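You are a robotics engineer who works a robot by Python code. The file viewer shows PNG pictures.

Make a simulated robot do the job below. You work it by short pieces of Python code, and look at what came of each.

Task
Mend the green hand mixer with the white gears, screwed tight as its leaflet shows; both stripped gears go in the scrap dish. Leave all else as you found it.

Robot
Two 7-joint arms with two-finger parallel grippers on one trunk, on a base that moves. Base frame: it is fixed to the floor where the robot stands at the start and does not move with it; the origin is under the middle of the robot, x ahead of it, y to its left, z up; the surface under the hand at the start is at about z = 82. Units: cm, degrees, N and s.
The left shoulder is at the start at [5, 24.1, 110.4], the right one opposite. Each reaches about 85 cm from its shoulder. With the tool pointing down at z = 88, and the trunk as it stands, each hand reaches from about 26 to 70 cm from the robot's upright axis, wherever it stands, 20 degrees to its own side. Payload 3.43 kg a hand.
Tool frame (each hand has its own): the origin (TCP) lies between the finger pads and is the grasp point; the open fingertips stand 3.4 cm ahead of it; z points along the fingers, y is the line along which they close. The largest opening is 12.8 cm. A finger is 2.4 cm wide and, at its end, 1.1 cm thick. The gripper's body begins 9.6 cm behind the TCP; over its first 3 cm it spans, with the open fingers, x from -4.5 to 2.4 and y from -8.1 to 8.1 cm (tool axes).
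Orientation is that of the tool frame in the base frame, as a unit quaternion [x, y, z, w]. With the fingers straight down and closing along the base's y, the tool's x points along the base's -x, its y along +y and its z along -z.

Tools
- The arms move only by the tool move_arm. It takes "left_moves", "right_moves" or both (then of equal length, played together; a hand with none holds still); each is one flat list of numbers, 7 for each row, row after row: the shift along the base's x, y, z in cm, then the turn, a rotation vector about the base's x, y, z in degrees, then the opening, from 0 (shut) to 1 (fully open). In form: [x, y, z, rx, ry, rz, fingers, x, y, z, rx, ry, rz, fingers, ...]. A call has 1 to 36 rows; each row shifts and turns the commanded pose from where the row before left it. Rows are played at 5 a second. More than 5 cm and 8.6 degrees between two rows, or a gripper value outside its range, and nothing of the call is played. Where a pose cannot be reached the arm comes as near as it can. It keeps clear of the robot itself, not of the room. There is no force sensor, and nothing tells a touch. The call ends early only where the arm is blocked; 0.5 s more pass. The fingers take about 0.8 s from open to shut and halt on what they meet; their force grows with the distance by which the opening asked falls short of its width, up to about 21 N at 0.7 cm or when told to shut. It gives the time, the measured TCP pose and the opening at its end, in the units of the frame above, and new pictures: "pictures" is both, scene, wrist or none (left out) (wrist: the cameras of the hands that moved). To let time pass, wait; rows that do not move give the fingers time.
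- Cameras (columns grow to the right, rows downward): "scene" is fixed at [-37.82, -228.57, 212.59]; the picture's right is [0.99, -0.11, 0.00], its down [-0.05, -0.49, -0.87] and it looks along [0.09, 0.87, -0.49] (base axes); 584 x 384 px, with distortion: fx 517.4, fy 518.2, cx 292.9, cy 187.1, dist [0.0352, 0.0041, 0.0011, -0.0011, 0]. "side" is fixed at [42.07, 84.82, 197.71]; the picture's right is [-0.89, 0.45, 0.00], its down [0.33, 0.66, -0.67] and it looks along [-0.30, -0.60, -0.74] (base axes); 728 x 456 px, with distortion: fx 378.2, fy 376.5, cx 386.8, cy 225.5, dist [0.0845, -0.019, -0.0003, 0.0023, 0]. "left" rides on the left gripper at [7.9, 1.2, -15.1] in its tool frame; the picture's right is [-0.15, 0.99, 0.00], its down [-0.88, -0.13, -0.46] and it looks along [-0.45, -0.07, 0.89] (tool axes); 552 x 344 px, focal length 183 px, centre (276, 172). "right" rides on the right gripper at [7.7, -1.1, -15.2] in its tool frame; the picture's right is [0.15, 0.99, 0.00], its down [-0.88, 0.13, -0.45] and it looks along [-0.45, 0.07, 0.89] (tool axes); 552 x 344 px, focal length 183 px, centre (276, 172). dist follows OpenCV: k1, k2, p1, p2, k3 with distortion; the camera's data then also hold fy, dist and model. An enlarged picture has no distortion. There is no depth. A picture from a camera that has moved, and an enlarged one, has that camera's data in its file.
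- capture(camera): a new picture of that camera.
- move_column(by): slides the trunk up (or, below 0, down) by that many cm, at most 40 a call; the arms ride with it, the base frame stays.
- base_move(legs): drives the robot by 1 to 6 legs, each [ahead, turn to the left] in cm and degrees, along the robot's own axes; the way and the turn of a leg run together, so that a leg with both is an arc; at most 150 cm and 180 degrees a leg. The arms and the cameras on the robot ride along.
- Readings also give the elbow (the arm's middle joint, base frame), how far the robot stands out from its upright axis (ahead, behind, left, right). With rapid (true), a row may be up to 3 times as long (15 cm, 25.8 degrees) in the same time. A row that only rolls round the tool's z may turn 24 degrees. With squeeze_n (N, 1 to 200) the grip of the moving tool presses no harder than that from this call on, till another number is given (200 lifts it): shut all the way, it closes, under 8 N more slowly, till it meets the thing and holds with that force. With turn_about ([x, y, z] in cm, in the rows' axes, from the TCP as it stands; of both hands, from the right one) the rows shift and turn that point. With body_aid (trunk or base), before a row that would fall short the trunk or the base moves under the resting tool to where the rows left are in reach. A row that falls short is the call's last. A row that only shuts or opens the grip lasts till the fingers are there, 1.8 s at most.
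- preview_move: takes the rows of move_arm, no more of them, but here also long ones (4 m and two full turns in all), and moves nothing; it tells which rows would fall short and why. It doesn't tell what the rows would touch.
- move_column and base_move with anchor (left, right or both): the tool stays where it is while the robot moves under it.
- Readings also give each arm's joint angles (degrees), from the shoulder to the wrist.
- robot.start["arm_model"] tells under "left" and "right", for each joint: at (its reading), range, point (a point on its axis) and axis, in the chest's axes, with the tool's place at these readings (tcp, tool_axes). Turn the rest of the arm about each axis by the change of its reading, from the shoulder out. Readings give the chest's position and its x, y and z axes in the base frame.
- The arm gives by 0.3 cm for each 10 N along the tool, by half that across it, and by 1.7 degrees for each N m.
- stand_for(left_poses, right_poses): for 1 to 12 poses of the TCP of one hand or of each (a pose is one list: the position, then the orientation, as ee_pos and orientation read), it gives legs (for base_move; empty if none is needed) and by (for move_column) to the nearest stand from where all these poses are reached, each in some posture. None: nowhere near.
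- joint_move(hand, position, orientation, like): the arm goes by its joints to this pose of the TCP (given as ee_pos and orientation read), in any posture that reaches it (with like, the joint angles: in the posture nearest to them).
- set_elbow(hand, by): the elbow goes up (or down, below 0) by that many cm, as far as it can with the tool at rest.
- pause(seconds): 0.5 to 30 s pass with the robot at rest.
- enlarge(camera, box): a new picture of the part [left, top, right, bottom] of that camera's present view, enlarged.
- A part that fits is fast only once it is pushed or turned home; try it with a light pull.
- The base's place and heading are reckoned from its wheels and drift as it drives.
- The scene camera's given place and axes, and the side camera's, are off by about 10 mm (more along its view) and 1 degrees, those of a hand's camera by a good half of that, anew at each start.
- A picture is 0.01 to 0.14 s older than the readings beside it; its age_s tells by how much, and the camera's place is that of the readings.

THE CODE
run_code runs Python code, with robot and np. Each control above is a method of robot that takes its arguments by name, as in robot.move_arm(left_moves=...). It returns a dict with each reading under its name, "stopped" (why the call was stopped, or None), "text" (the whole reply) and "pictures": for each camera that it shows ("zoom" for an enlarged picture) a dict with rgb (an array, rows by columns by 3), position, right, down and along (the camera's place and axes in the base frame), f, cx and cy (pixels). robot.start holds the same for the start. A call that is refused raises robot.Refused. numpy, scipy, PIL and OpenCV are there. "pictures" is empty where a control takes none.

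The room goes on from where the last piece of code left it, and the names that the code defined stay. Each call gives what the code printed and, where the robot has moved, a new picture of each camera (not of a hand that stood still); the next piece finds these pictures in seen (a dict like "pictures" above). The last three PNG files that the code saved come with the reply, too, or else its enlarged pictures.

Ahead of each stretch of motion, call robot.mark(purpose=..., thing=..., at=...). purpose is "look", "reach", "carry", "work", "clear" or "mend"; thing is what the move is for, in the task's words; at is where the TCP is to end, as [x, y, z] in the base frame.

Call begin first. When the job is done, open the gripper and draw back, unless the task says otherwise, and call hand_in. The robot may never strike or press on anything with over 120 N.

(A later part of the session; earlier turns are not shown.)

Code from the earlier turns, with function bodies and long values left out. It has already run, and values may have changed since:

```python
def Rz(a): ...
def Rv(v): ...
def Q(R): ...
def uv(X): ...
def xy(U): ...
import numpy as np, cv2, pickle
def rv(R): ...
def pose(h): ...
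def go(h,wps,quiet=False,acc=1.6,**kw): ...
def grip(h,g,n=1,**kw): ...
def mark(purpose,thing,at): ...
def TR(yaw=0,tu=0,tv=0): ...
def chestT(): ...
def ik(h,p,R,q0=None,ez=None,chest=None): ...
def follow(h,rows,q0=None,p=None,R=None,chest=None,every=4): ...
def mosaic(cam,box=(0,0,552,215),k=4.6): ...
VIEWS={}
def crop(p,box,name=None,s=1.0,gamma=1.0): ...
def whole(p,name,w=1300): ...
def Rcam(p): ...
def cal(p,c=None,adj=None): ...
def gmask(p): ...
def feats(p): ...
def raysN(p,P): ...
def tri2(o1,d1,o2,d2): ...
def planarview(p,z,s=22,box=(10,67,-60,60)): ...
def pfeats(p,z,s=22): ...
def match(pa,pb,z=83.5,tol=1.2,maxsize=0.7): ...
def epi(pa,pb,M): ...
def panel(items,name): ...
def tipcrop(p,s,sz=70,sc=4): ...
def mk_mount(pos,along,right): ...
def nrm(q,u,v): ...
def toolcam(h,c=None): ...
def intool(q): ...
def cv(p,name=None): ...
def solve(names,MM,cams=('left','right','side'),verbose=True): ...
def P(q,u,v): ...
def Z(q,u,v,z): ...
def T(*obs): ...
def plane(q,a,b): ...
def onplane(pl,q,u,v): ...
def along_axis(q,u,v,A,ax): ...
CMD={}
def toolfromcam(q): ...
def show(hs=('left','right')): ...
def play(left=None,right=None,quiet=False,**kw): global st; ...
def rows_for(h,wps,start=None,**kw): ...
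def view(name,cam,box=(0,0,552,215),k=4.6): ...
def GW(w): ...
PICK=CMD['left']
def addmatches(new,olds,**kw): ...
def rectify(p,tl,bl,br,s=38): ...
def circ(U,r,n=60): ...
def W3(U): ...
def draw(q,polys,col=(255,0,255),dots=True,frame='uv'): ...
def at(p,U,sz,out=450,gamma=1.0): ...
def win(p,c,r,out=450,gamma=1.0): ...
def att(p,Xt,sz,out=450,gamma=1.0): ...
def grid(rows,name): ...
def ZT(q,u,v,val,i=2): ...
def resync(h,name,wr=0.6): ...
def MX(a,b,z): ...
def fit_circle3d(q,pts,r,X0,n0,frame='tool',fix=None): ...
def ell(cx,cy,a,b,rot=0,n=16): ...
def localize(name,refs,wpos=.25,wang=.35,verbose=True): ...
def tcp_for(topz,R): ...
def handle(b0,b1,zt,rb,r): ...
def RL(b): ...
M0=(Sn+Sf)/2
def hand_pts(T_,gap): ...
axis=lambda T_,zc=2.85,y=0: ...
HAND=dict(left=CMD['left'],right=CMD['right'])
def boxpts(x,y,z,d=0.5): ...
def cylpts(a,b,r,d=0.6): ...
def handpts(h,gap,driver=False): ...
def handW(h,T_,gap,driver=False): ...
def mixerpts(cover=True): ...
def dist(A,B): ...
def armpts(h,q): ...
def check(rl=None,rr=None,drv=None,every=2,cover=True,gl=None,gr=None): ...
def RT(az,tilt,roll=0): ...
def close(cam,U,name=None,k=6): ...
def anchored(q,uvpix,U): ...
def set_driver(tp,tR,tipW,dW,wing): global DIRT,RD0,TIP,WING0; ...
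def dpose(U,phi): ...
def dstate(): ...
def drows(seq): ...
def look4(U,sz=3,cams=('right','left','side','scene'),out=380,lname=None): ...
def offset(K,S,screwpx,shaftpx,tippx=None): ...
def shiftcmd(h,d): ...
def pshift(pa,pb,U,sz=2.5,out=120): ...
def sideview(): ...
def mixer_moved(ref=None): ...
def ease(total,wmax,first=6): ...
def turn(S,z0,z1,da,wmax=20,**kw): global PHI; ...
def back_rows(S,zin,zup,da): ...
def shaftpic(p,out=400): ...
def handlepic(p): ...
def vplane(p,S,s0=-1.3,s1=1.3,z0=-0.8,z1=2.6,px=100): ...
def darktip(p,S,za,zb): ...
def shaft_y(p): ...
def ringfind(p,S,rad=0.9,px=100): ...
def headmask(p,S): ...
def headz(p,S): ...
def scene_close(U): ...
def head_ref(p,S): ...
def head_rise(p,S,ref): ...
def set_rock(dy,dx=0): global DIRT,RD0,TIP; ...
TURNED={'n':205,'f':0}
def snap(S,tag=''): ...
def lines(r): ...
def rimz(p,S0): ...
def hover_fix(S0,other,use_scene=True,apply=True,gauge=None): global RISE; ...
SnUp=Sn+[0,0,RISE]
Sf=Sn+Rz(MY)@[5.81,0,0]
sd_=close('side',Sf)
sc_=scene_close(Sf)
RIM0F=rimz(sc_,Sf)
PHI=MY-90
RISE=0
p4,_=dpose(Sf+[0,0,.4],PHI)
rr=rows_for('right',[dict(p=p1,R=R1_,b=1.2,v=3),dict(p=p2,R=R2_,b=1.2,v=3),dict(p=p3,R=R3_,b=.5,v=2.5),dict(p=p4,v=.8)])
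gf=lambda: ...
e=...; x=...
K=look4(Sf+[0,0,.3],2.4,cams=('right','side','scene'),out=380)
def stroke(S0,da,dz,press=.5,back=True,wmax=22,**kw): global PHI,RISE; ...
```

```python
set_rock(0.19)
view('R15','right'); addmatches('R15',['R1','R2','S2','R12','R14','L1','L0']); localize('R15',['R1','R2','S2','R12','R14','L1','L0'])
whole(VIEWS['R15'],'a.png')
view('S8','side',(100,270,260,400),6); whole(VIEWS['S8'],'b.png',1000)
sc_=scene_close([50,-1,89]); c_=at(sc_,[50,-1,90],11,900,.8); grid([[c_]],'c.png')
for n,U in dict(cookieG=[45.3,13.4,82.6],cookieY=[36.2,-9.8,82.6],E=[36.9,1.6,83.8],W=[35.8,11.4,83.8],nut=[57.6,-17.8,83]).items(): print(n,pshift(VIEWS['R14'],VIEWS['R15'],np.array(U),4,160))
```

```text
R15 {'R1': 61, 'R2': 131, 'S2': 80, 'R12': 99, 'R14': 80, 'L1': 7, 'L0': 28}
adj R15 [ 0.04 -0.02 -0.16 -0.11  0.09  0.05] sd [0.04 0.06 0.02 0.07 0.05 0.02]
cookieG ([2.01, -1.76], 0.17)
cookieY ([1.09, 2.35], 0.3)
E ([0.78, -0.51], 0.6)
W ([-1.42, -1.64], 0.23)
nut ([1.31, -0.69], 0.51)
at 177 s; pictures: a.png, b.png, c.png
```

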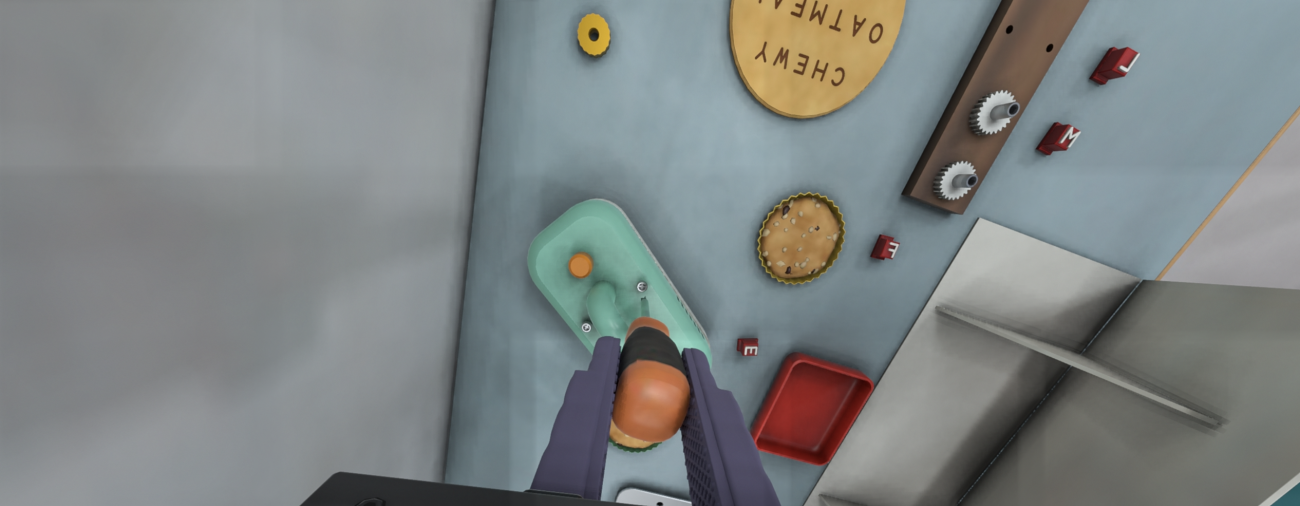

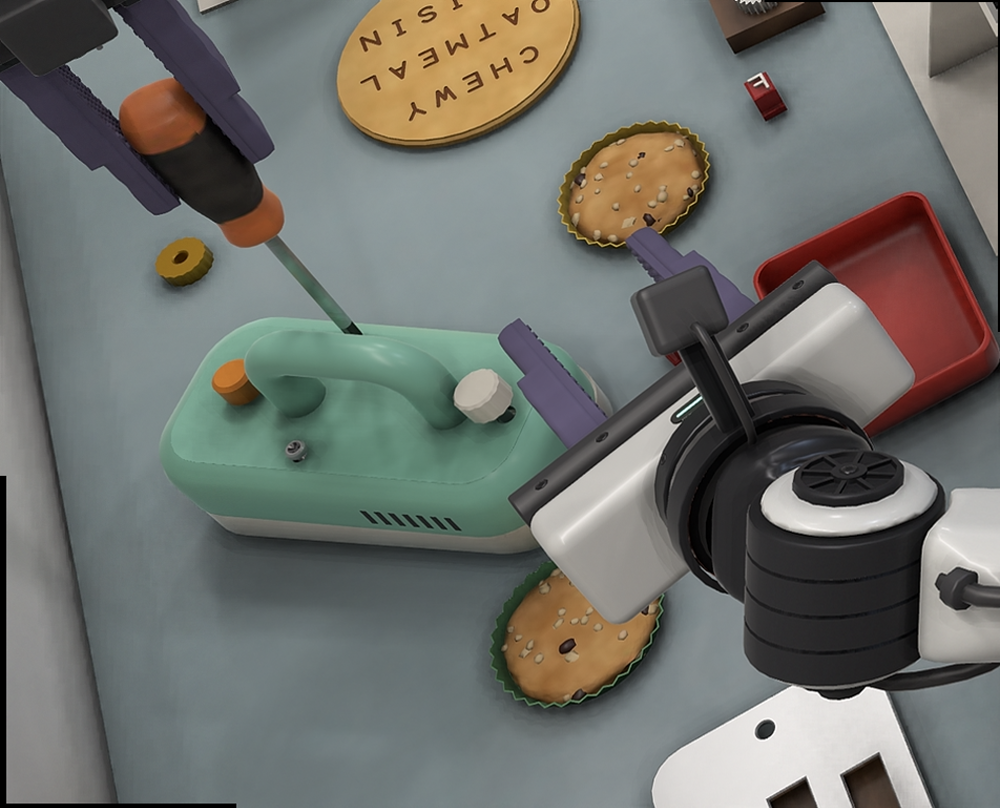

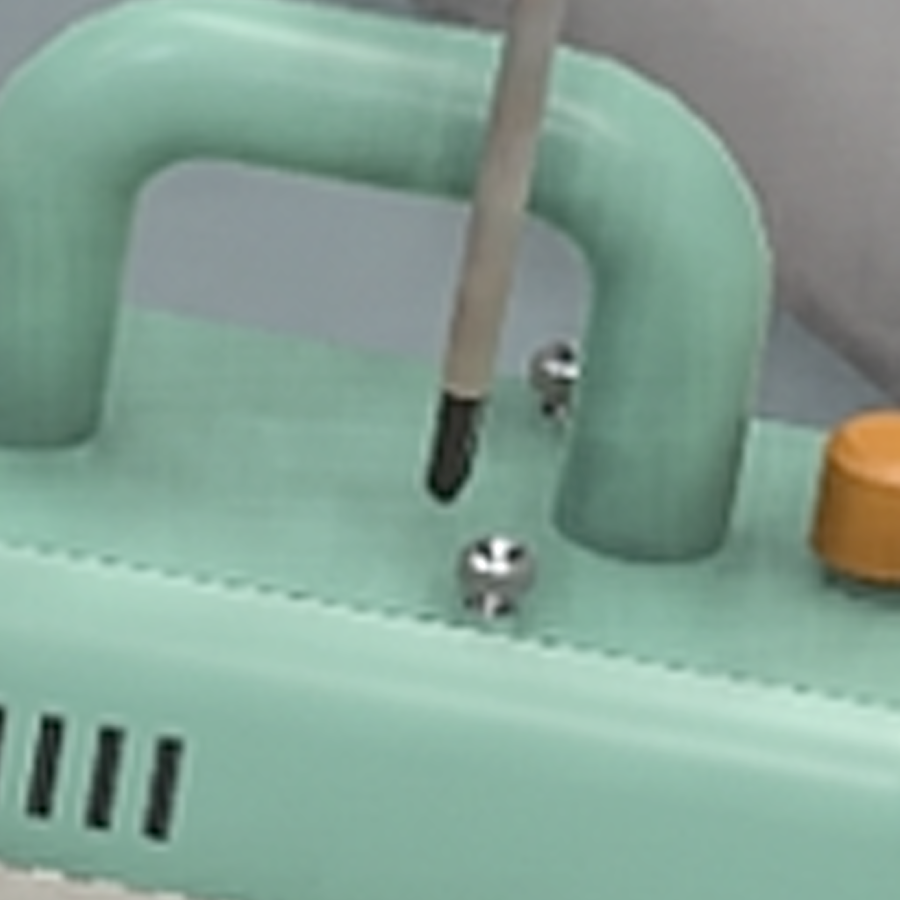

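```python
for n,U in dict(cookieG=[45.3,13.4,82.6],cookieY=[36.2,-9.8,82.6],nut=[57.6,-17.8,83],F=[28.4,-11,84]).items(): print(n,pshift(VIEWS['S2'],VIEWS['S8'],np.array(U),3,160))
pr=close('right',[51.5,-1.5,89.6],'R15'); sd_=close('side',[51.5,-1.5,89.6])
Fg=np.array([48.9,-3.5,89.6]); Ng=np.array([52.3,1.3,89.6])
K=[at(pr,Fg,3,380,.8),at(sc_,Fg,3,380,.8),at(pr,Ng,3,380,.8),at(sc_,Ng,3,380,.8)]; K2=[at(sd_,Ng,3,380,.8),at(sd_,[53,-6,90],5,380,.8),at(pr,[53,-6,90],5,380,.8),at(sc_,[53,-6,90],5,380,.8)]
grid([K,K2],'a.png')
```

```text
cookieG ([0.0, -0.0], 0.77)
cookieY ([0.02, -0.01], 0.97)
nut ([0.81, -0.03], 0.98)
F ([0.02, -0.01], 0.99)
at 177 s; pictures: a.png
```

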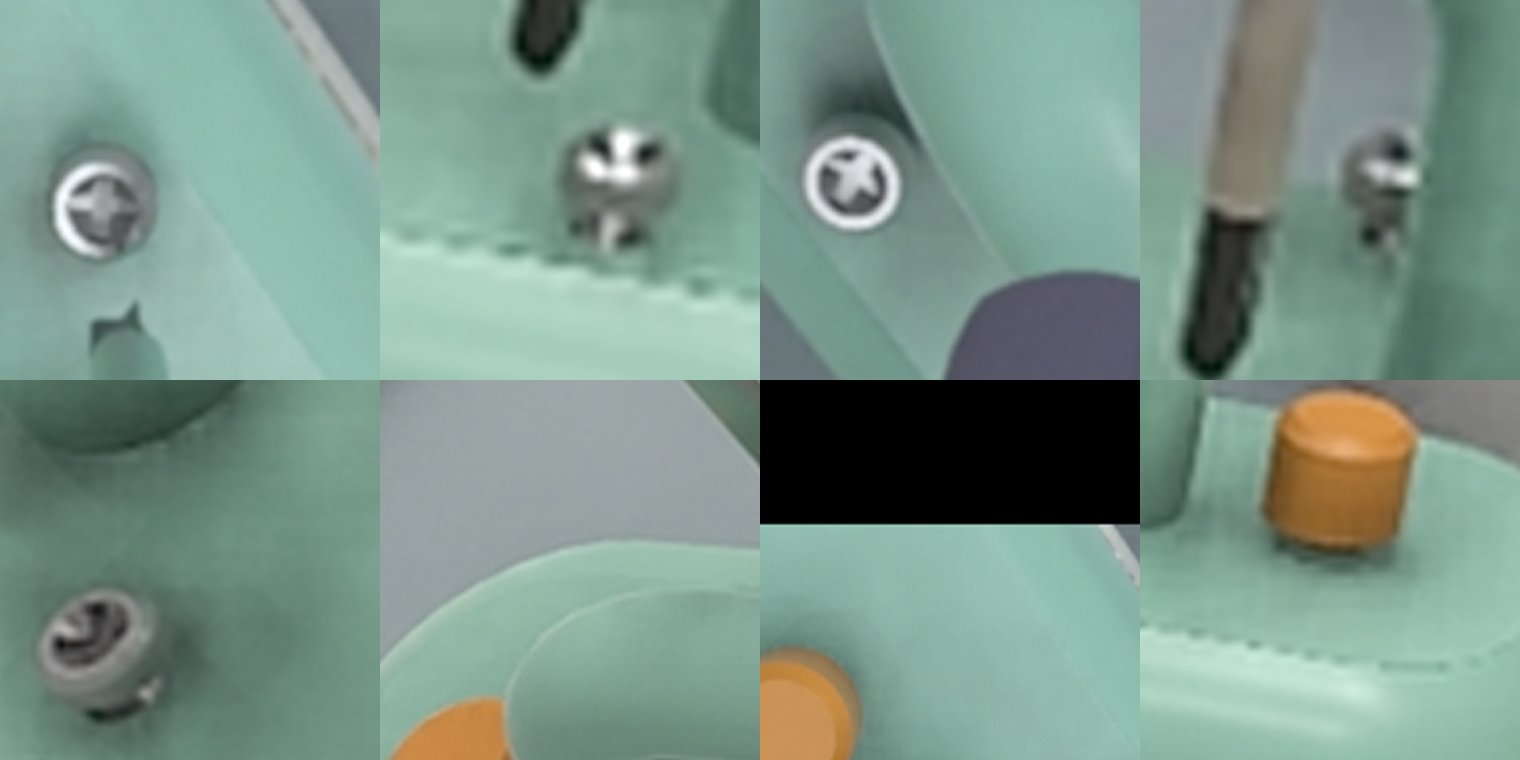

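```python
Fs,e=T((K[0],102,208),(K[1],238,147)); Ns,e2=T((K[2],92,184),(K2[0],92,250)); print(Fs,e,Ns,e2,np.linalg.norm((Fs-Ns)[:2]))
for a_,b_ in [((102,243),(102,175)),((68,205),(135,210))]:
    d=Z(K[0],*b_,Fs[2])-Z(K[0],*a_,Fs[2]); print('arm',np.degrees(np.arctan2(d[1],d[0]))%90)
dy,w=shaft_y(pr); tp,tR=toolfromcam(pr); print('rock',dy,'tip',uv(tp+tR@TIP),'cmd tip',dstate(),'PHI',PHI,PHI%90)
tpt,e=T((K[0],126,322),(K[1],160,74)); print('tip seen',tpt,e)
print('wing',[np.degrees(np.arctan2(*(Z(K[0],*px,tpt[2]+.6)-tpt)[1::-1]))%90 for px in [(137,302),(92,320)]])
```

```text
[49.51 -3.17 89.74] [0.034, 0.034] [53.04  1.45 89.66] [0.008, 0.008] 5.820366307156911
arm 16.576363268180486
arm 12.721295762875599
rock -0.18999999999999928 tip [49.04 -2.87 89.94] cmd tip [49.54 -3.23 90.1 ] PHI -86.84109877882156 3.1589012211784393
tip seen [49.12 -2.47 90.1 ] [0.002, 0.002]
wing [np.float64(1.2967646394328654), np.float64(74.89182360671768)]
at 177 s; pictures: none, as the robot has not moved
```

```python
CMD['right']=(tp,Rv(0.6*rv(tR@CMD['right'][1].T))@CMD['right'][1])
tt=CMD['right'][1].T@(xy(tpt)-tp); print(tt,TIP)
set_rock(tt[1]-TIP[1],tt[0]-TIP[0]); print(TIP,DIRT)
Sf2=np.r_[Fs[:2],89.68]; RISE=0; PHI=-76.0
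mark('mend','far screw of the green hand mixer',dpose(Sf2,PHI)[0])
p_,R_=dpose(Sf2+[0,0,.45],PHI); go('right',[dict(p=p_,R=R_,v=.6,w=4)])
pr=close('right',Sf2); sc_=scene_close(Sf2); pl=close('left',Sf2)
K=[at(p,Sf2+[0,0,.3],2.6,400,.8) for p in (pr,sc_,pl)]; grid([K],'a.png')
```

```text
[-0.47 -0.15 18.73] [-0.05 -0.01 18.89]
[-0.47 -0.15 18.89] [-0.02 -0.01  1.  ]
right cmd [ 49.52  -3.18 109.02] read-cmd [0.03 0.09 0.22] [0.13 0.31 0.09] gap 2.92 q [110, 18, -116, 50, -63, 89, 110] elb [ 25. -20. 133.]
t 178.0 chest [-14.17   3.66 123.17]
at 178 s; pictures: scene, right, side, a.png
```

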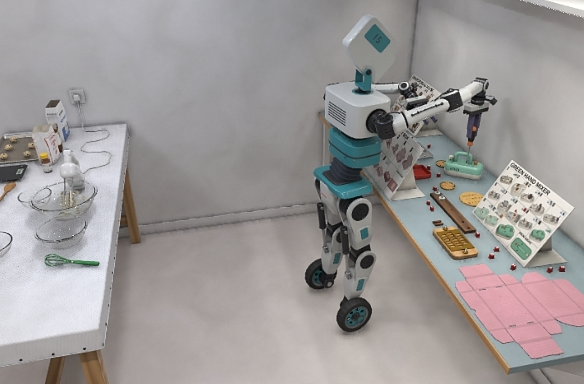

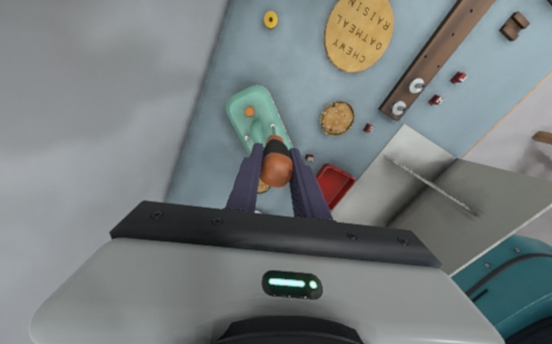

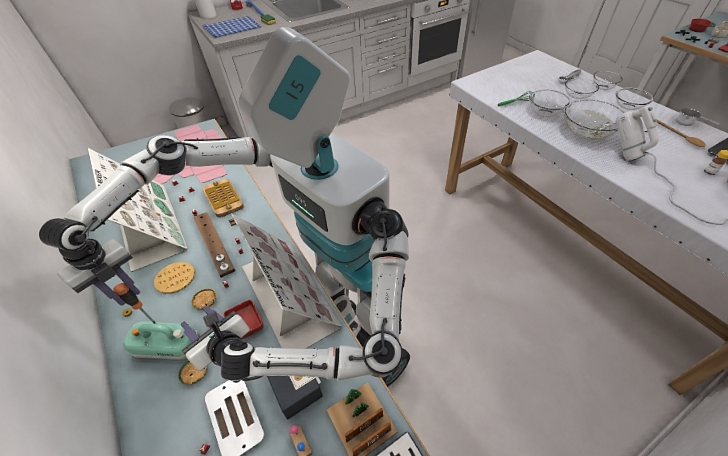

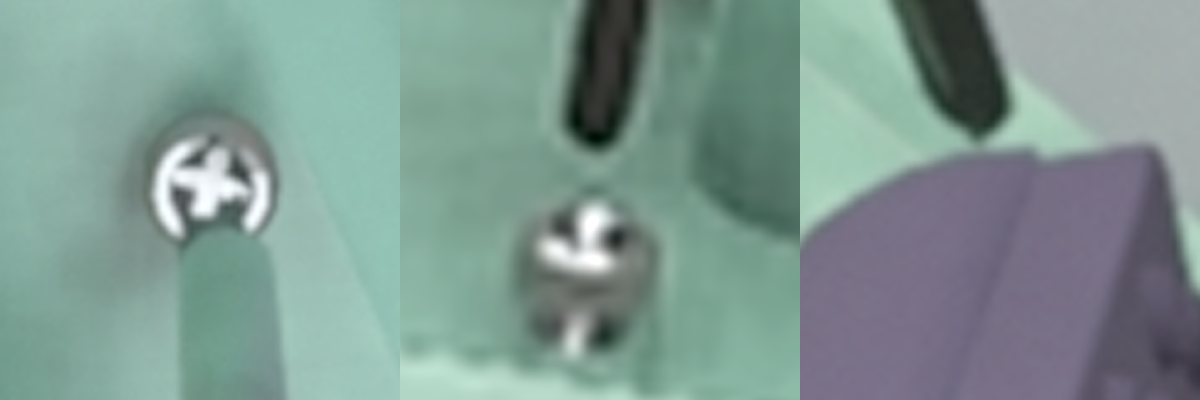

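```python
SREF=close('side',[50,0,88]); sref2=scene_close([50,0,88])
play(right=drows([(Sf2+[0,0,z],PHI) for z in (.2,-.1,-.35,-.52)]+[(Sf2+[0,0,-.52],PHI+a) for a in (4,10,16,22,25)])); PHI+=25
cur=close('side',[50,0,88]); print([pshift(SREF,cur,np.array(U),2.5) for U in ([54.6,-3.4,90.4],[53.04,1.45,89.6],[44.5,5,91.6])])
pr=close('right',Sf2); sc_=scene_close(Sf2)
grid([[at(p,Sf2+[0,0,.3],2.6,400,.8) for p in (pr,sc_)]+[at(sc_,[50,0,88],24,400)]],'a.png')
```

```text
right cmd [ 49.52  -3.17 108.05] read-cmd [-0.09  0.13  0.22] [ 0.28 -0.02  0.41] gap 2.92 q [109, 20, -114, 53, -66, 88, 87] elb [ 26. -21. 132.]
t 180.2 chest [-14.29   3.79 123.08] 
[([0.0, -0.0], 1.0), ([-0.0, -0.0], 1.0), ([-0.0, -0.0], 1.0)]
at 180 s; pictures: scene, right, side, a.png
```

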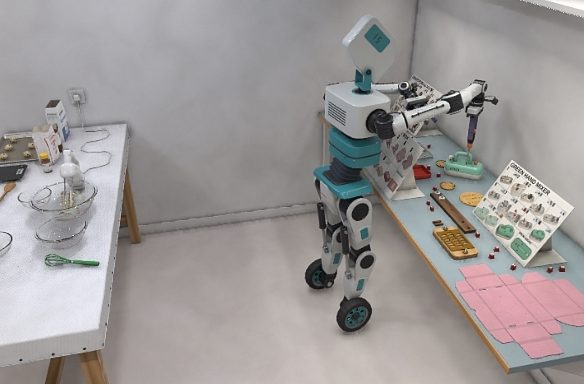

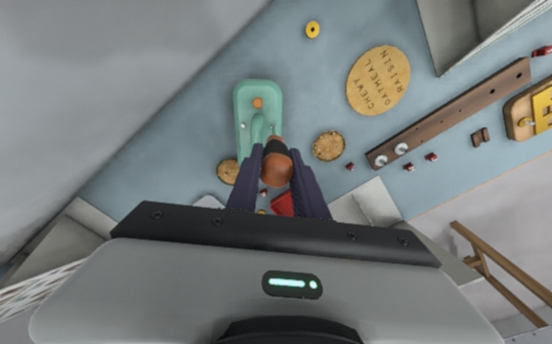

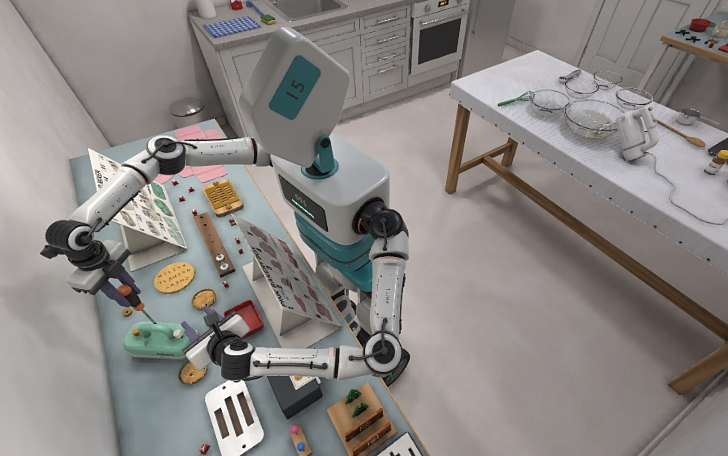

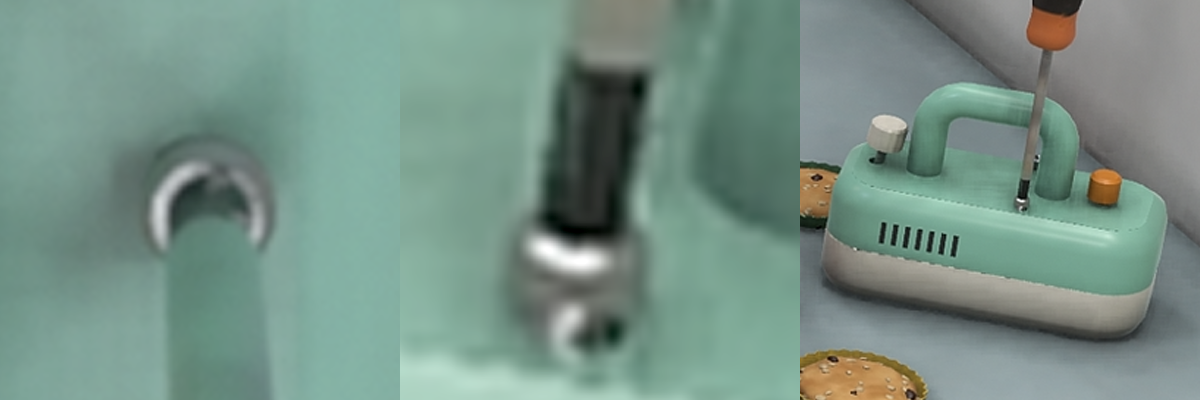

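```python
shiftcmd('right',[0,0,.1])
pH,RH_=HAND['right']; pLh,RLh=HAND['left']
p0,R0_=CMD['right']
mark('carry','screwdriver',pH)
play(right=drows([(Sf2+[0,0,z],PHI) for z in (-.25,.1,.6)]),quiet=True)
rr=rows_for('right',[dict(p=xy([48.6,-2.6,114.8]),R=Rz(20)@CMD['right'][1],b=2.5),dict(p=pH,R=RH_)])
rl=rows_for('left',[dict(p=pLh-5*RLh[:,2],R=RLh)])
check(rl,rr,'right',gr=2.92,every=3)
play(left=rl,right=rr)
view('L10','left',(200,40,350,215)); view('R16','right',(120,80,340,215))
TL=toolfromcam(VIEWS['L10']); TRr=toolfromcam(VIEWS['R16']); print(uv(TL[0]),uv(TRr[0]))
a=at(VIEWS['R16'],[37.5,10,112],10,600,.7); b=at(VIEWS['L10'],[38,8,110],12,600,.7)
grid([[draw(a,hand_pts(TL,4.64)),draw(b,hand_pts(TRr,2.92)+[np.array([uv(TRr[0]+TRr[1]@(TIP-s*DIRT)) for s in np.arange(0,20,.5)])])]],'a.png')
```

```text
0 L [ 36.  17. 109.] R [ 49.  -3. 110.] L-R 18.3 leaflets 10.2 15.6 mixer 21.8 2.0 q7 121 84
3 L [ 36.  16. 111.] R [ 48.  -2. 115.] L-R 14.4 leaflets 9.9 16.6 mixer 21.9 1.9 q7 106 66
6 L [ 36.  16. 112.] R [ 42.   4. 115.] L-R 6.1 leaflets 9.8 17.0 mixer 22.1 5.9 q7 101 57
9 L [ 36.  16. 112.] R [ 38.   8. 115.] L-R 2.3 leaflets 9.8 17.1 mixer 22.1 10.4 q7 101 50
left cmd [ 36.05  15.51 111.57] read-cmd [-0.06 -0.01  0.29] [ 0.04  0.21 -0.15] gap 4.64 q [52, 37, -53, 87, 142, -50, 102] elb [  2.  50. 108.]
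right cmd [ 38.15   7.68 114.67] read-cmd [-0.08  0.12  0.07] [-0.29  0.06 -0.03] gap 2.92 q [116, 14, -104, 70, -64, 93, 51] elb [ 24. -19. 136.]
t 183.4 chest [-14.18   3.7  123.24] 
[ 36.    15.49 111.89] [ 38.16   7.82 114.79]
at 183 s; pictures: scene, right, left, side, a.png
```

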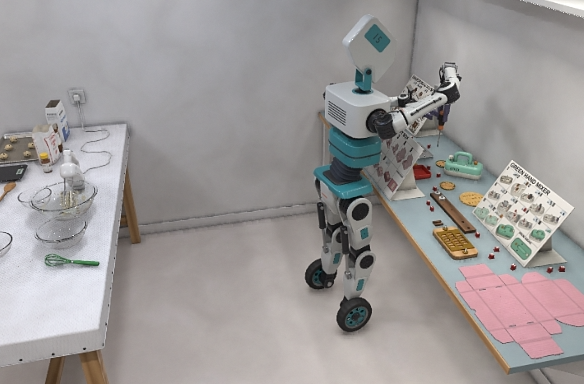

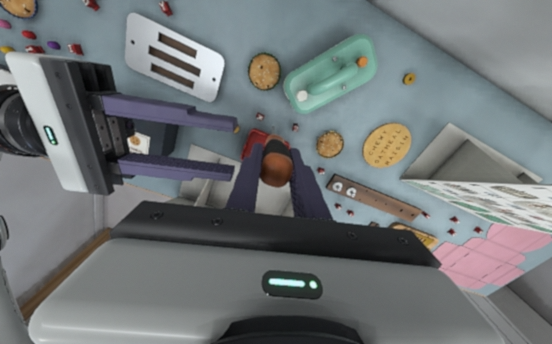

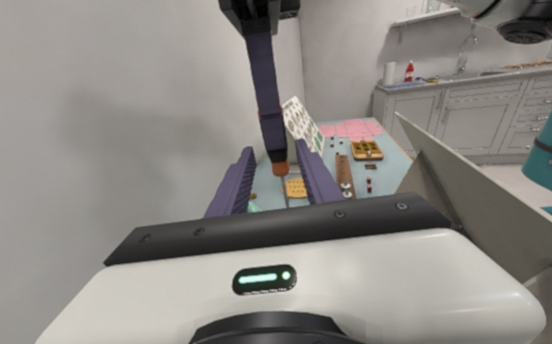

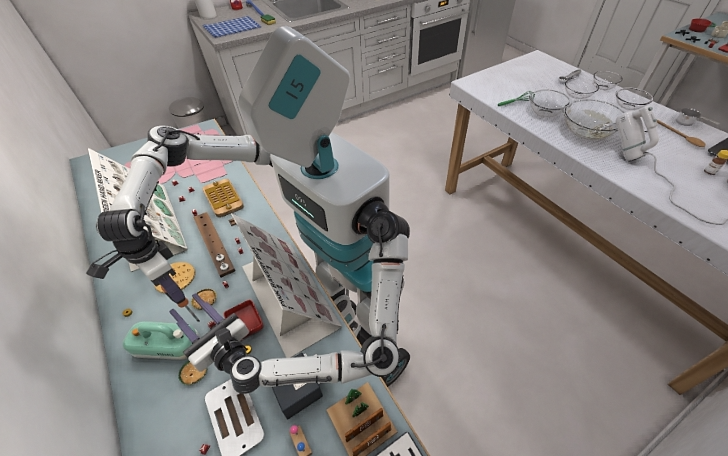

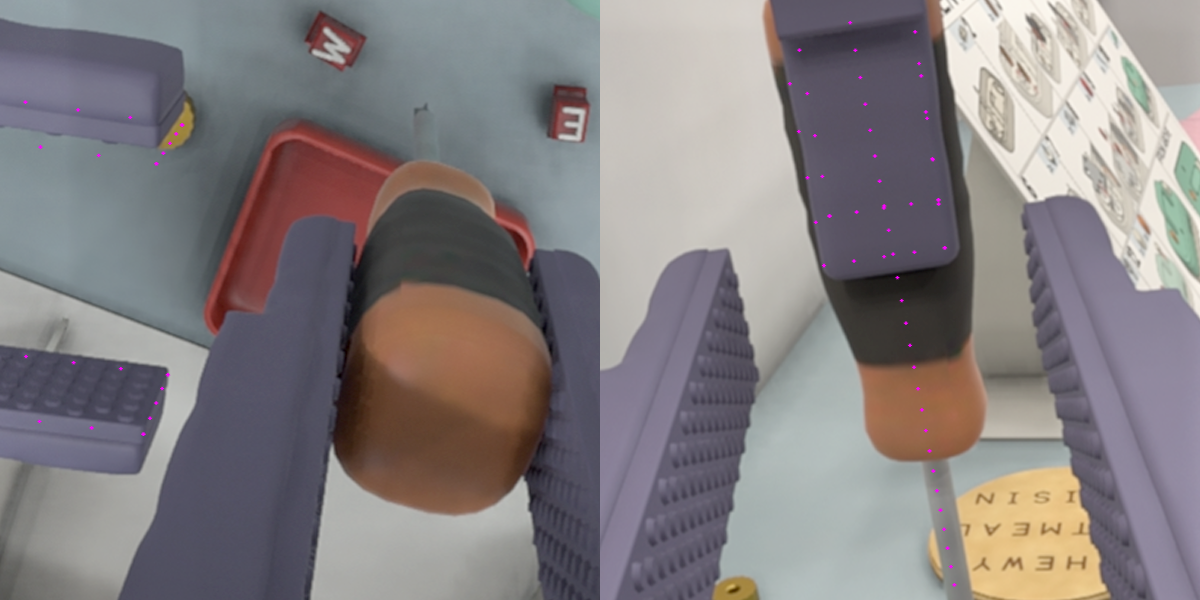

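```python
CMD['left']=((TL[0]+pose('left')[0])/2,CMD['left'][1]); CMD['right']=((TRr[0]+pose('right')[0])/2,CMD['right'][1])
pr_,Rr_=CMD['right']; axp=pr_+Rr_@(TIP-(18.89-3.1)*DIRT)
pl_new=axp-2.9*RLh[:,2]; print(uv(pl_new),uv(pLh))
mark('reach','screwdriver',pl_new)
go('left',[dict(p=pl_new,R=RLh,v=1.8)])
grip('left',0)
mark('clear','screwdriver',pr_+[0,0,8])
grip('right',GW(4.4))
view('L11','left',(215,60,335,215)); view('R17','right',(215,90,335,215))
sF=mosaic('scene',(425,100,465,150),8)
grid([[draw(att(VIEWS['L11'],[0,0,2.85],14,500),[np.c_[np.linspace(-9,5,29),np.zeros(29),np.full(29,2.85)]],frame='tool'),whole(VIEWS['R17'],None,480),whole(sF,None,700)]],'a.png')
```

```text
[ 37.28  10.61 111.67] [ 37.35  10.68 111.57]
left cmd [ 37.28  10.61 111.67] read-cmd [ 0.12  0.02 -0.06] [ 0.04  0.21 -0.15] gap 4.64 q [54, 31, -56, 86, 138, -45, 104] elb [  5.  47. 108.]
t 184.6 chest [-14.19   3.72 123.24] 
left cmd [ 37.28  10.61 111.67] read-cmd [ 0.11 -0.01 -0.07] [ 0.04  0.21 -0.15] gap 3.29 q [54, 30, -56, 86, 138, -45, 104] elb [  5.  47. 108.]
t 185.3 chest [-14.18   3.71 123.24] 
right cmd [ 38.11   7.81 114.77] read-cmd [-0.01 -0.   -0.04] [-0.29  0.06 -0.15] gap 4.4 q [116, 14, -104, 70, -64, 93, 51] elb [ 24. -19. 136.]
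t 186.1 chest [-14.18   3.71 123.24]
at 186 s; pictures: scene, right, left, side, a.png
```

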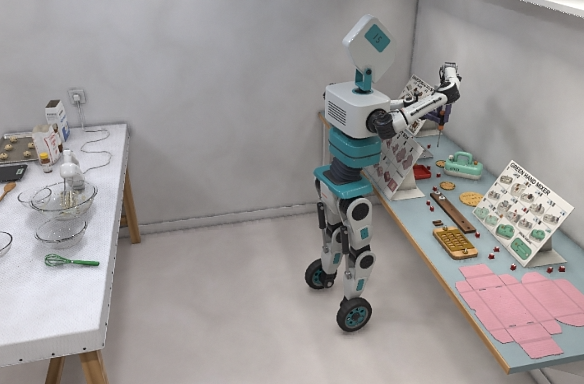

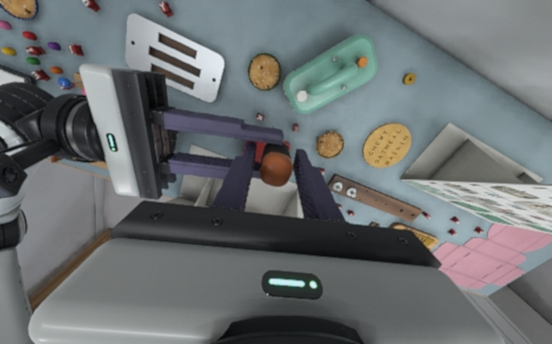

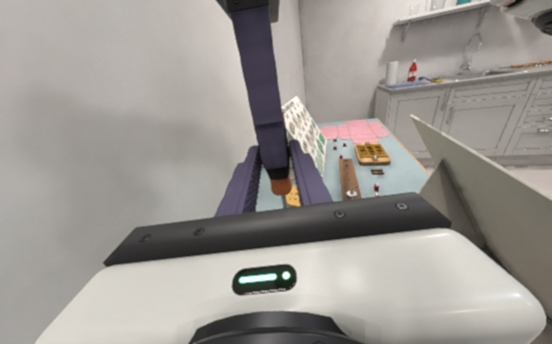

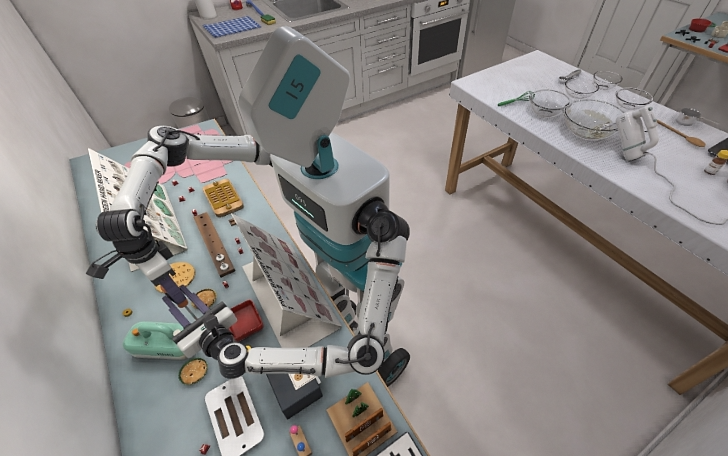

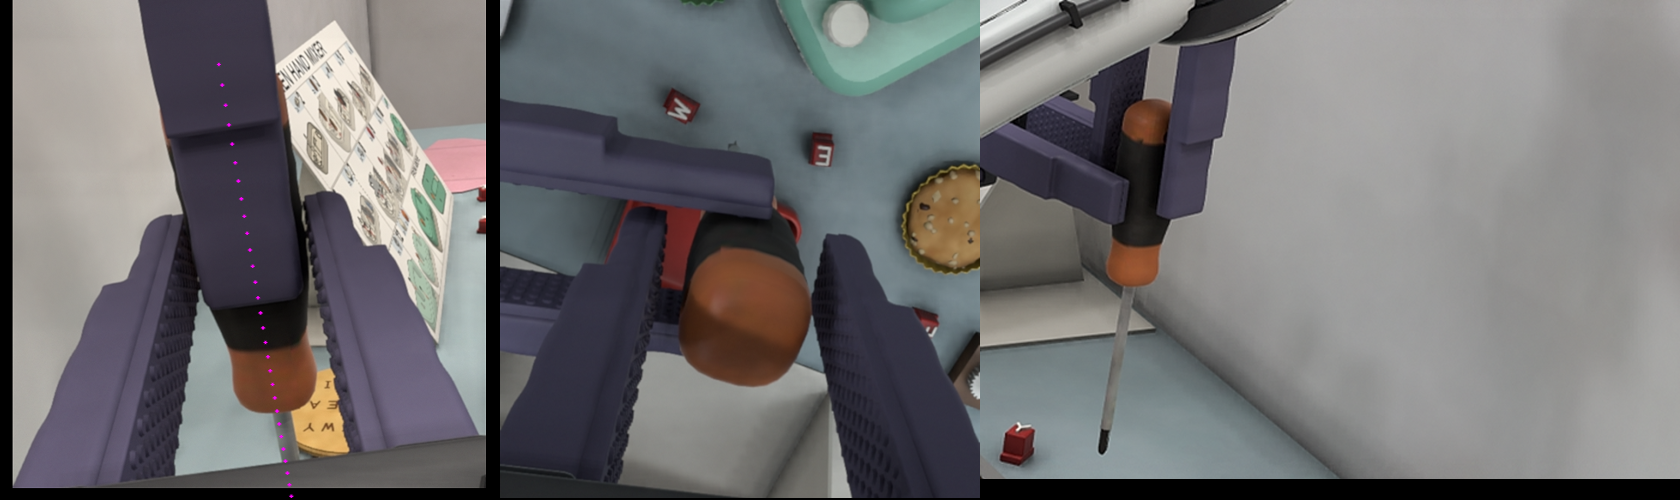

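```python
M0=(Fs+Ns)/2; MY=np.degrees(np.arctan2(*(Fs-Ns)[1::-1]))%360; print(M0,MY)
Rg=PICK[1]; G2=np.array([50.3,24.3,83.8]); pg2=xy(G2)-2.9*Rg[:,2]
RHm=TR(MY-90-360); phm=xy(MX(0,-2.4,95.3))
pr_,Rr_=CMD['right']; pl_,Rl_=CMD['left']
rr=rows_for('right',[dict(p=pr_+[0,0,7.5],v=3,b=1.2),dict(p=xy([47,0,113]),R=TR(-200),b=4),dict(p=phm+[0,0,7],R=RHm,b=2),dict(p=phm,v=2)])
rl=rows_for('left',[dict(p=xy([41,19,108]),R=Rv(rv(Rg@Rl_.T)*.4)@Rl_,b=4),dict(p=pg2+[0,0,5],R=Rg,b=1.5),dict(p=pg2+[0,0,.8],v=2,b=.3),dict(p=pg2,v=.45)])
rl=np.vstack([np.zeros((4,7)),rl]); rr=np.vstack([rr[:4],np.tile([0,0,0,0,0,0,rr[3,6]],(0,1)),rr[4:]])
print(len(rl),len(rr)); check(rl,rr,None,gl=3.29); follow('left',rl,every=100)
def tippath(rows):
    p,R=CMD['left']; out=[]
    for r in rows: p=p+r[:3];R=Rv(r[3:6])@R; out.append(uv(p+R@np.array([-15.7,0,2.9])).round(1).tolist())
    return out
print(tippath(rl)[4::2])
```

```text
[51.27 -0.86 89.7 ] 232.61784941087365
20 15
0 L [ 37.  11. 112.] R [ 38.   8. 116.] L-R 0.4 leaflets 9.7 17.4 mixer 17.5 18.9 q7 104 50
2 L [ 37.  11. 112.] R [ 38.   8. 121.] L-R 4.8 leaflets 9.7 18.2 mixer 17.5 24.0 q7 104 47
4 L [ 38.  11. 111.] R [ 41.   5. 119.] L-R 3.1 leaflets 10.4 17.8 mixer 17.3 21.3 q7 105 54
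6 L [ 39.  14. 110.] R [ 45.   2. 115.] L-R 6.8 leaflets 12.7 16.9 mixer 16.8 17.0 q7 110 62
8 L [ 41.  18. 108.] R [ 48.   0. 109.] L-R 11.9 leaflets 15.1 15.6 mixer 17.0 11.3 q7 113 71
10 L [ 43.  20. 104.] R [ 49.   1. 102.] L-R 13.8 leaflets 16.5 13.5 mixer 15.0 4.6 q7 114 80
12 L [46. 22. 99.] R [49.  1. 98.] L-R 15.2 leaflets 14.8 12.3 mixer 14.1 1.5 q7 115 81
14 L [48. 24. 94.] R [49.  1. 95.] L-R 11.5 leaflets 11.6 11.3 mixer 13.3 1.2 q7 116 81
16 L [49. 25. 89.] R [49.  1. 95.] L-R 10.0 leaflets 8.4 11.3 mixer 13.7 1.2 q7 115 81
18 L [49. 25. 87.] R [49.  1. 95.] L-R 10.3 leaflets 7.2 11.3 mixer 13.2 1.2 q7 113 81
19 L [49. 25. 87.] R [49.  1. 95.] L-R 10.4 leaflets 7.0 11.3 mixer 12.9 1.2 q7 113 81
0 [ 37.43  10.63 111.56] [ 54.  30. -56.  85. 138. -45. 103.] 0.0 [  4.88  47.15 107.79] 47.5
19 [49.56 24.63 86.44] [ 78.   7. -96.  40.  86. -57. 112.] 0.0 [ 14.78  36.33 116.32] 58.6
[[38.3, 9.1, 95.6], [40.0, 16.0, 94.1], [41.9, 24.0, 93.2], [44.4, 29.9, 91.0], [47.1, 34.7, 89.0], [49.8, 38.6, 87.7], [50.8, 39.9, 85.1], [50.8, 39.9, 82.7]]
at 186 s; pictures: none, as the robot has not moved
```

```python
_hp=handpts
def handpts(h,gap,driver=False):
    Pn=_hp(h,gap,driver and h=='right')
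    if driver and h=='left': Pn=np.vstack([Pn,cylpts((4.9,0,2.9),(-5.7,0,2.9),1.7,.4),cylpts((-5.7,0,2.9),(-15.7,0,2.9),.3,.3)])
    return Pn
rr=rows_for('right',[dict(p=pr_+[0,0,7.5],v=3,b=1.2),dict(p=xy([45,1.5,120]),R=TR(-180),b=3),dict(p=phm+[0,0,7],R=RHm,b=2),dict(p=phm,v=2)])
check(rl[:9],rr[:9],'left',gl=3.29,every=1)
mark('carry','screwdriver',pg2)
play(left=rl,right=rr)
view('R18','right',(150,20,400,215)); view('L12','left',(150,20,400,215))
panel([whole(VIEWS['R18'],None,700),whole(VIEWS['L12'],None,700)],'a.png')
```

```text
0 L [ 37.  11. 112.] R [ 38.   8. 116.] L-R 0.4 leaflets 9.7 17.4 mixer 6.9 18.9 q7 104 50
1 L [ 37.  11. 112.] R [ 38.   8. 118.] L-R 0.5 leaflets 9.7 17.8 mixer 6.9 21.2 q7 104 49
2 L [ 37.  11. 112.] R [ 38.   8. 121.] L-R 1.2 leaflets 9.7 18.2 mixer 6.9 23.9 q7 104 47
3 L [ 37.  11. 112.] R [ 40.   6. 122.] L-R 1.6 leaflets 9.7 18.2 mixer 6.9 24.0 q7 104 47
4 L [ 38.  11. 111.] R [ 43.   4. 121.] L-R 1.9 leaflets 10.4 17.9 mixer 7.1 22.8 q7 105 47
5 L [ 38.  13. 111.] R [ 45.   2. 119.] L-R 4.7 leaflets 11.7 17.5 mixer 8.2 21.0 q7 107 49
6 L [ 39.  14. 110.] R [ 46.   1. 116.] L-R 6.3 leaflets 12.7 16.9 mixer 11.0 17.8 q7 110 56
7 L [ 40.  16. 109.] R [ 47.   1. 112.] L-R 7.6 leaflets 13.9 16.2 mixer 13.9 14.3 q7 112 63
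8 L [ 41.  18. 108.] R [ 48.   1. 109.] L-R 9.2 leaflets 15.1 15.3 mixer 15.0 10.8 q7 113 70
left cmd [49.41 24.6  86.54] read-cmd [-0.04  0.05 -0.03] [ 0.19  0.03 -0.  ] gap 3.29 q [78, 7, -97, 42, 86, -56, 113] elb [ 15.  36. 116.]
right cmd [49.37  0.6  95.3 ] read-cmd [-0.16  0.1  -0.17] [-0.13  0.3   0.22] gap 4.4 q [96, 14, -115, 49, -69, 76, 80] elb [ 27. -18. 125.]
t 190.6 chest [-14.19   3.71 123.24]
at 191 s; pictures: scene, right, left, side, a.png
```

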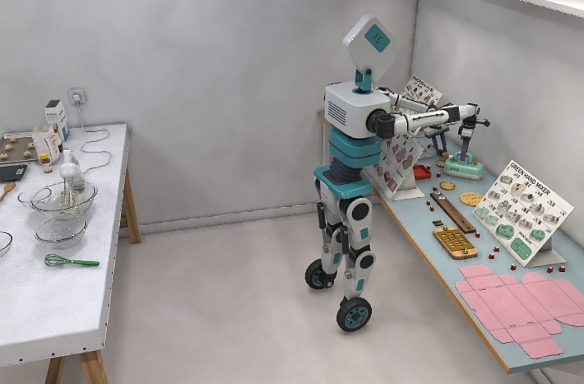

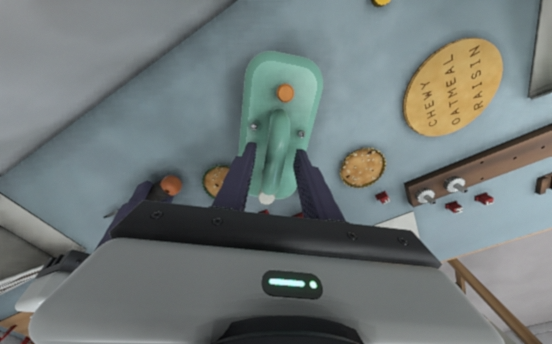

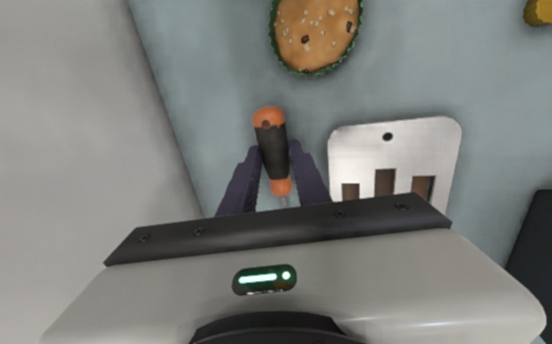

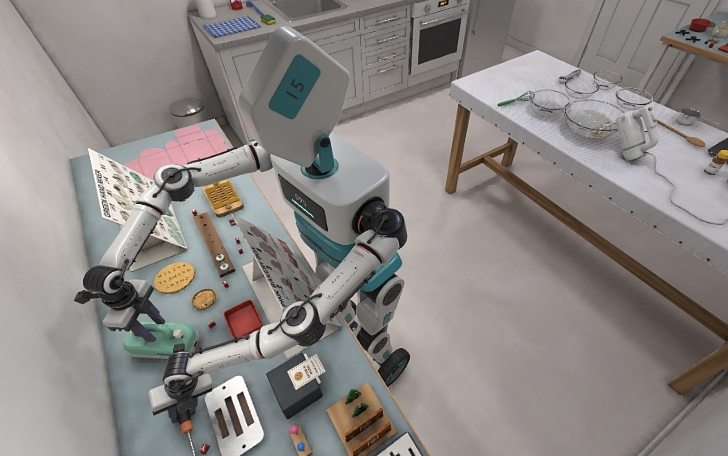

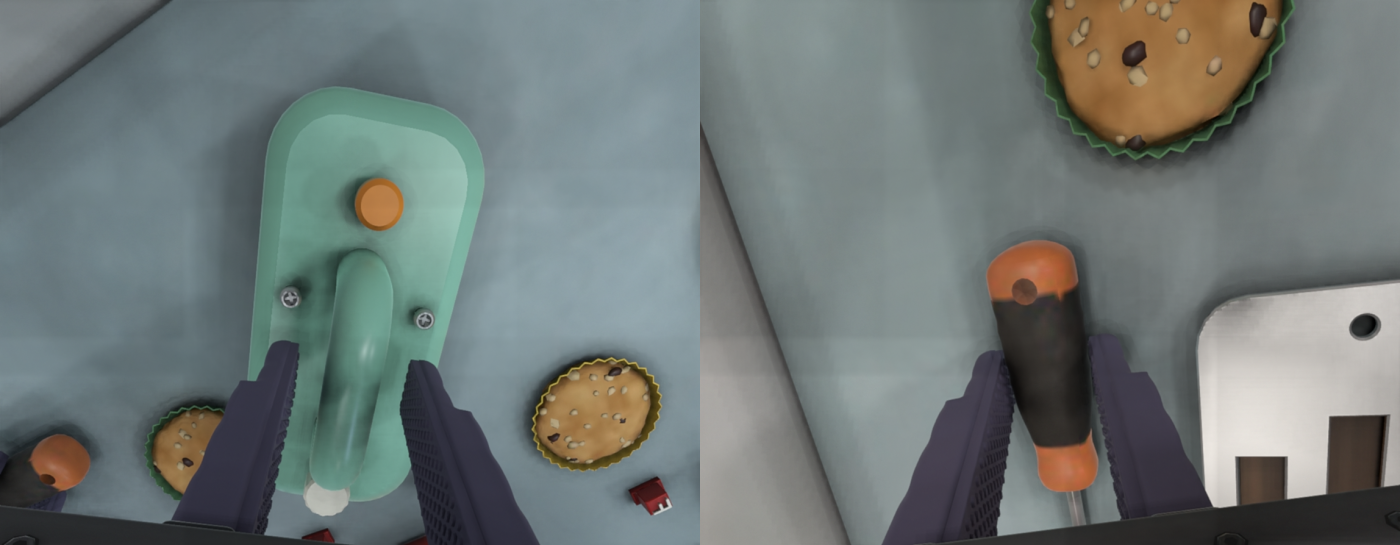

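```python
play(left=[[0,0,0,0,0,0,GW(4.2)]],right=[[0,0,0,0,0,0,0]])
TEMP_SD=CMD['left']
view('L13','left',(215,60,335,215))
pl_,Rl_=CMD['left']; pr_,Rr_=CMD['right']
Mn=np.array([46.3,-3.0,0]); yn=2.7; da=360+yn-MY
pend=xy(np.r_[(Mn+Rz(yn)@[0,-2.4,0])[:2],0]); pend[2]=pr_[2]
def wp(U,a): 
    p=xy([U[0],U[1],0]); p[2]=pr_[2]; return dict(p=p,R=Rz(a)@Rr_,b=2,v=1.5,w=7.5)
rr=rows_for('right',[wp((49.6,-1.2),20),wp((49.4,-2.2),75),wp((48.4,-3.8),110),dict(p=pend,R=Rz(da)@Rr_,v=1.2,w=6)],acc=1.0)
rl=rows_for('left',[dict(p=pl_-4*Rl_[:,2],v=2,b=1.5),dict(p=xy([42,25,100]))])
# outline of the mixer along the way
t=np.linspace(0,2*np.pi,80); outl=np.c_[np.sign(np.cos(t))*1.7+2.85*np.cos(t),0.5+np.sign(np.sin(t))*6.7+2.85*np.sin(t)]
p,a=pr_.copy(),MY; worst={}
for r in rr:
    p=p+r[:3]; a+=r[5]; X=outl@Rz(a)[:2,:2].T+uv(p)[:2]
    for n,(c,rad) in dict(G=((45.3,13.4),4.15),Y=((36.2,-9.8),4.1),E=((36.9,1.6),1.3),nut=((58.4,-17.8),1.3),pl=((42.2,-24.4),6.6)).items(): worst[n]=min(worst.get(n,99),np.linalg.norm(X-c,axis=1).min()-rad)
print({k:round(v,1) for k,v in worst.items()},len(rr))
check(rl,rr,None,gr=2.0,every=5)
mark('mend','green hand mixer',pend)
play(left=rl,right=rr)
view('R19','right',(0,0,400,215)); view('S9','side',(100,270,221,380),6); view('L14','left',(100,0,450,215))
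grid([[whole(VIEWS['R19'],None,900),whole(VIEWS['S9'],None,560)],[whole(VIEWS['L14'],None,700)]],'a.png')
```

```text
left cmd [49.41 24.6  86.54] read-cmd [-0.04  0.03 -0.08] [ 0.19  0.03 -0.  ] gap 4.17 q [78, 7, -97, 42, 86, -56, 113] elb [ 15.  36. 116.]
right cmd [49.37  0.6  95.3 ] read-cmd [-0.14  0.1  -0.18] [-0.19  0.45  0.22] gap 1.99 q [96, 14, -115, 49, -69, 76, 80] elb [ 27. -18. 125.]
t 191.5 chest [-14.19   3.71 123.24] 
{'G': np.float64(1.0), 'Y': np.float64(1.3), 'E': np.float64(2.2), 'nut': np.float64(7.7), 'pl': np.float64(3.6)} 21
0 L [49. 25. 87.] R [49.  0. 95.] L-R 10.5 leaflets 8.1 11.3 mixer 13.7 0.1 q7 115 79
5 L [43. 25. 99.] R [50. -1. 95.] L-R 14.7 leaflets 14.8 11.4 mixer 17.6 0.0 q7 132 47
10 L [ 42.  25. 100.] R [49. -2. 95.] L-R 15.7 leaflets 15.1 11.4 mixer 18.2 0.1 q7 133 11
15 L [ 42.  25. 100.] R [48. -4. 95.] L-R 13.8 leaflets 15.1 11.8 mixer 18.2 1.1 q7 133 -24
20 L [ 42.  25. 100.] R [46. -5. 95.] L-R 11.2 leaflets 15.1 12.8 mixer 18.2 3.1 q7 133 -43
left cmd [ 42.  25. 100.] read-cmd [-0.08 -0.05 -0.07] [-0.08 -0.03  0.12] gap 4.17 q [94, 26, -98, 80, 87, -67, 132] elb [ 11.  46. 125.]
right cmd [46.41 -5.4  95.3 ] read-cmd [-0.04 -0.18 -0.01] [-0.08  0.08  0.18] gap 2.0 q [97, 30, -111, 69, -78, 76, -44] elb [ 26. -26. 125.]
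t 196.0 chest [-14.31   3.65 122.85]
at 196 s; pictures: scene, right, left, side, a.png
```

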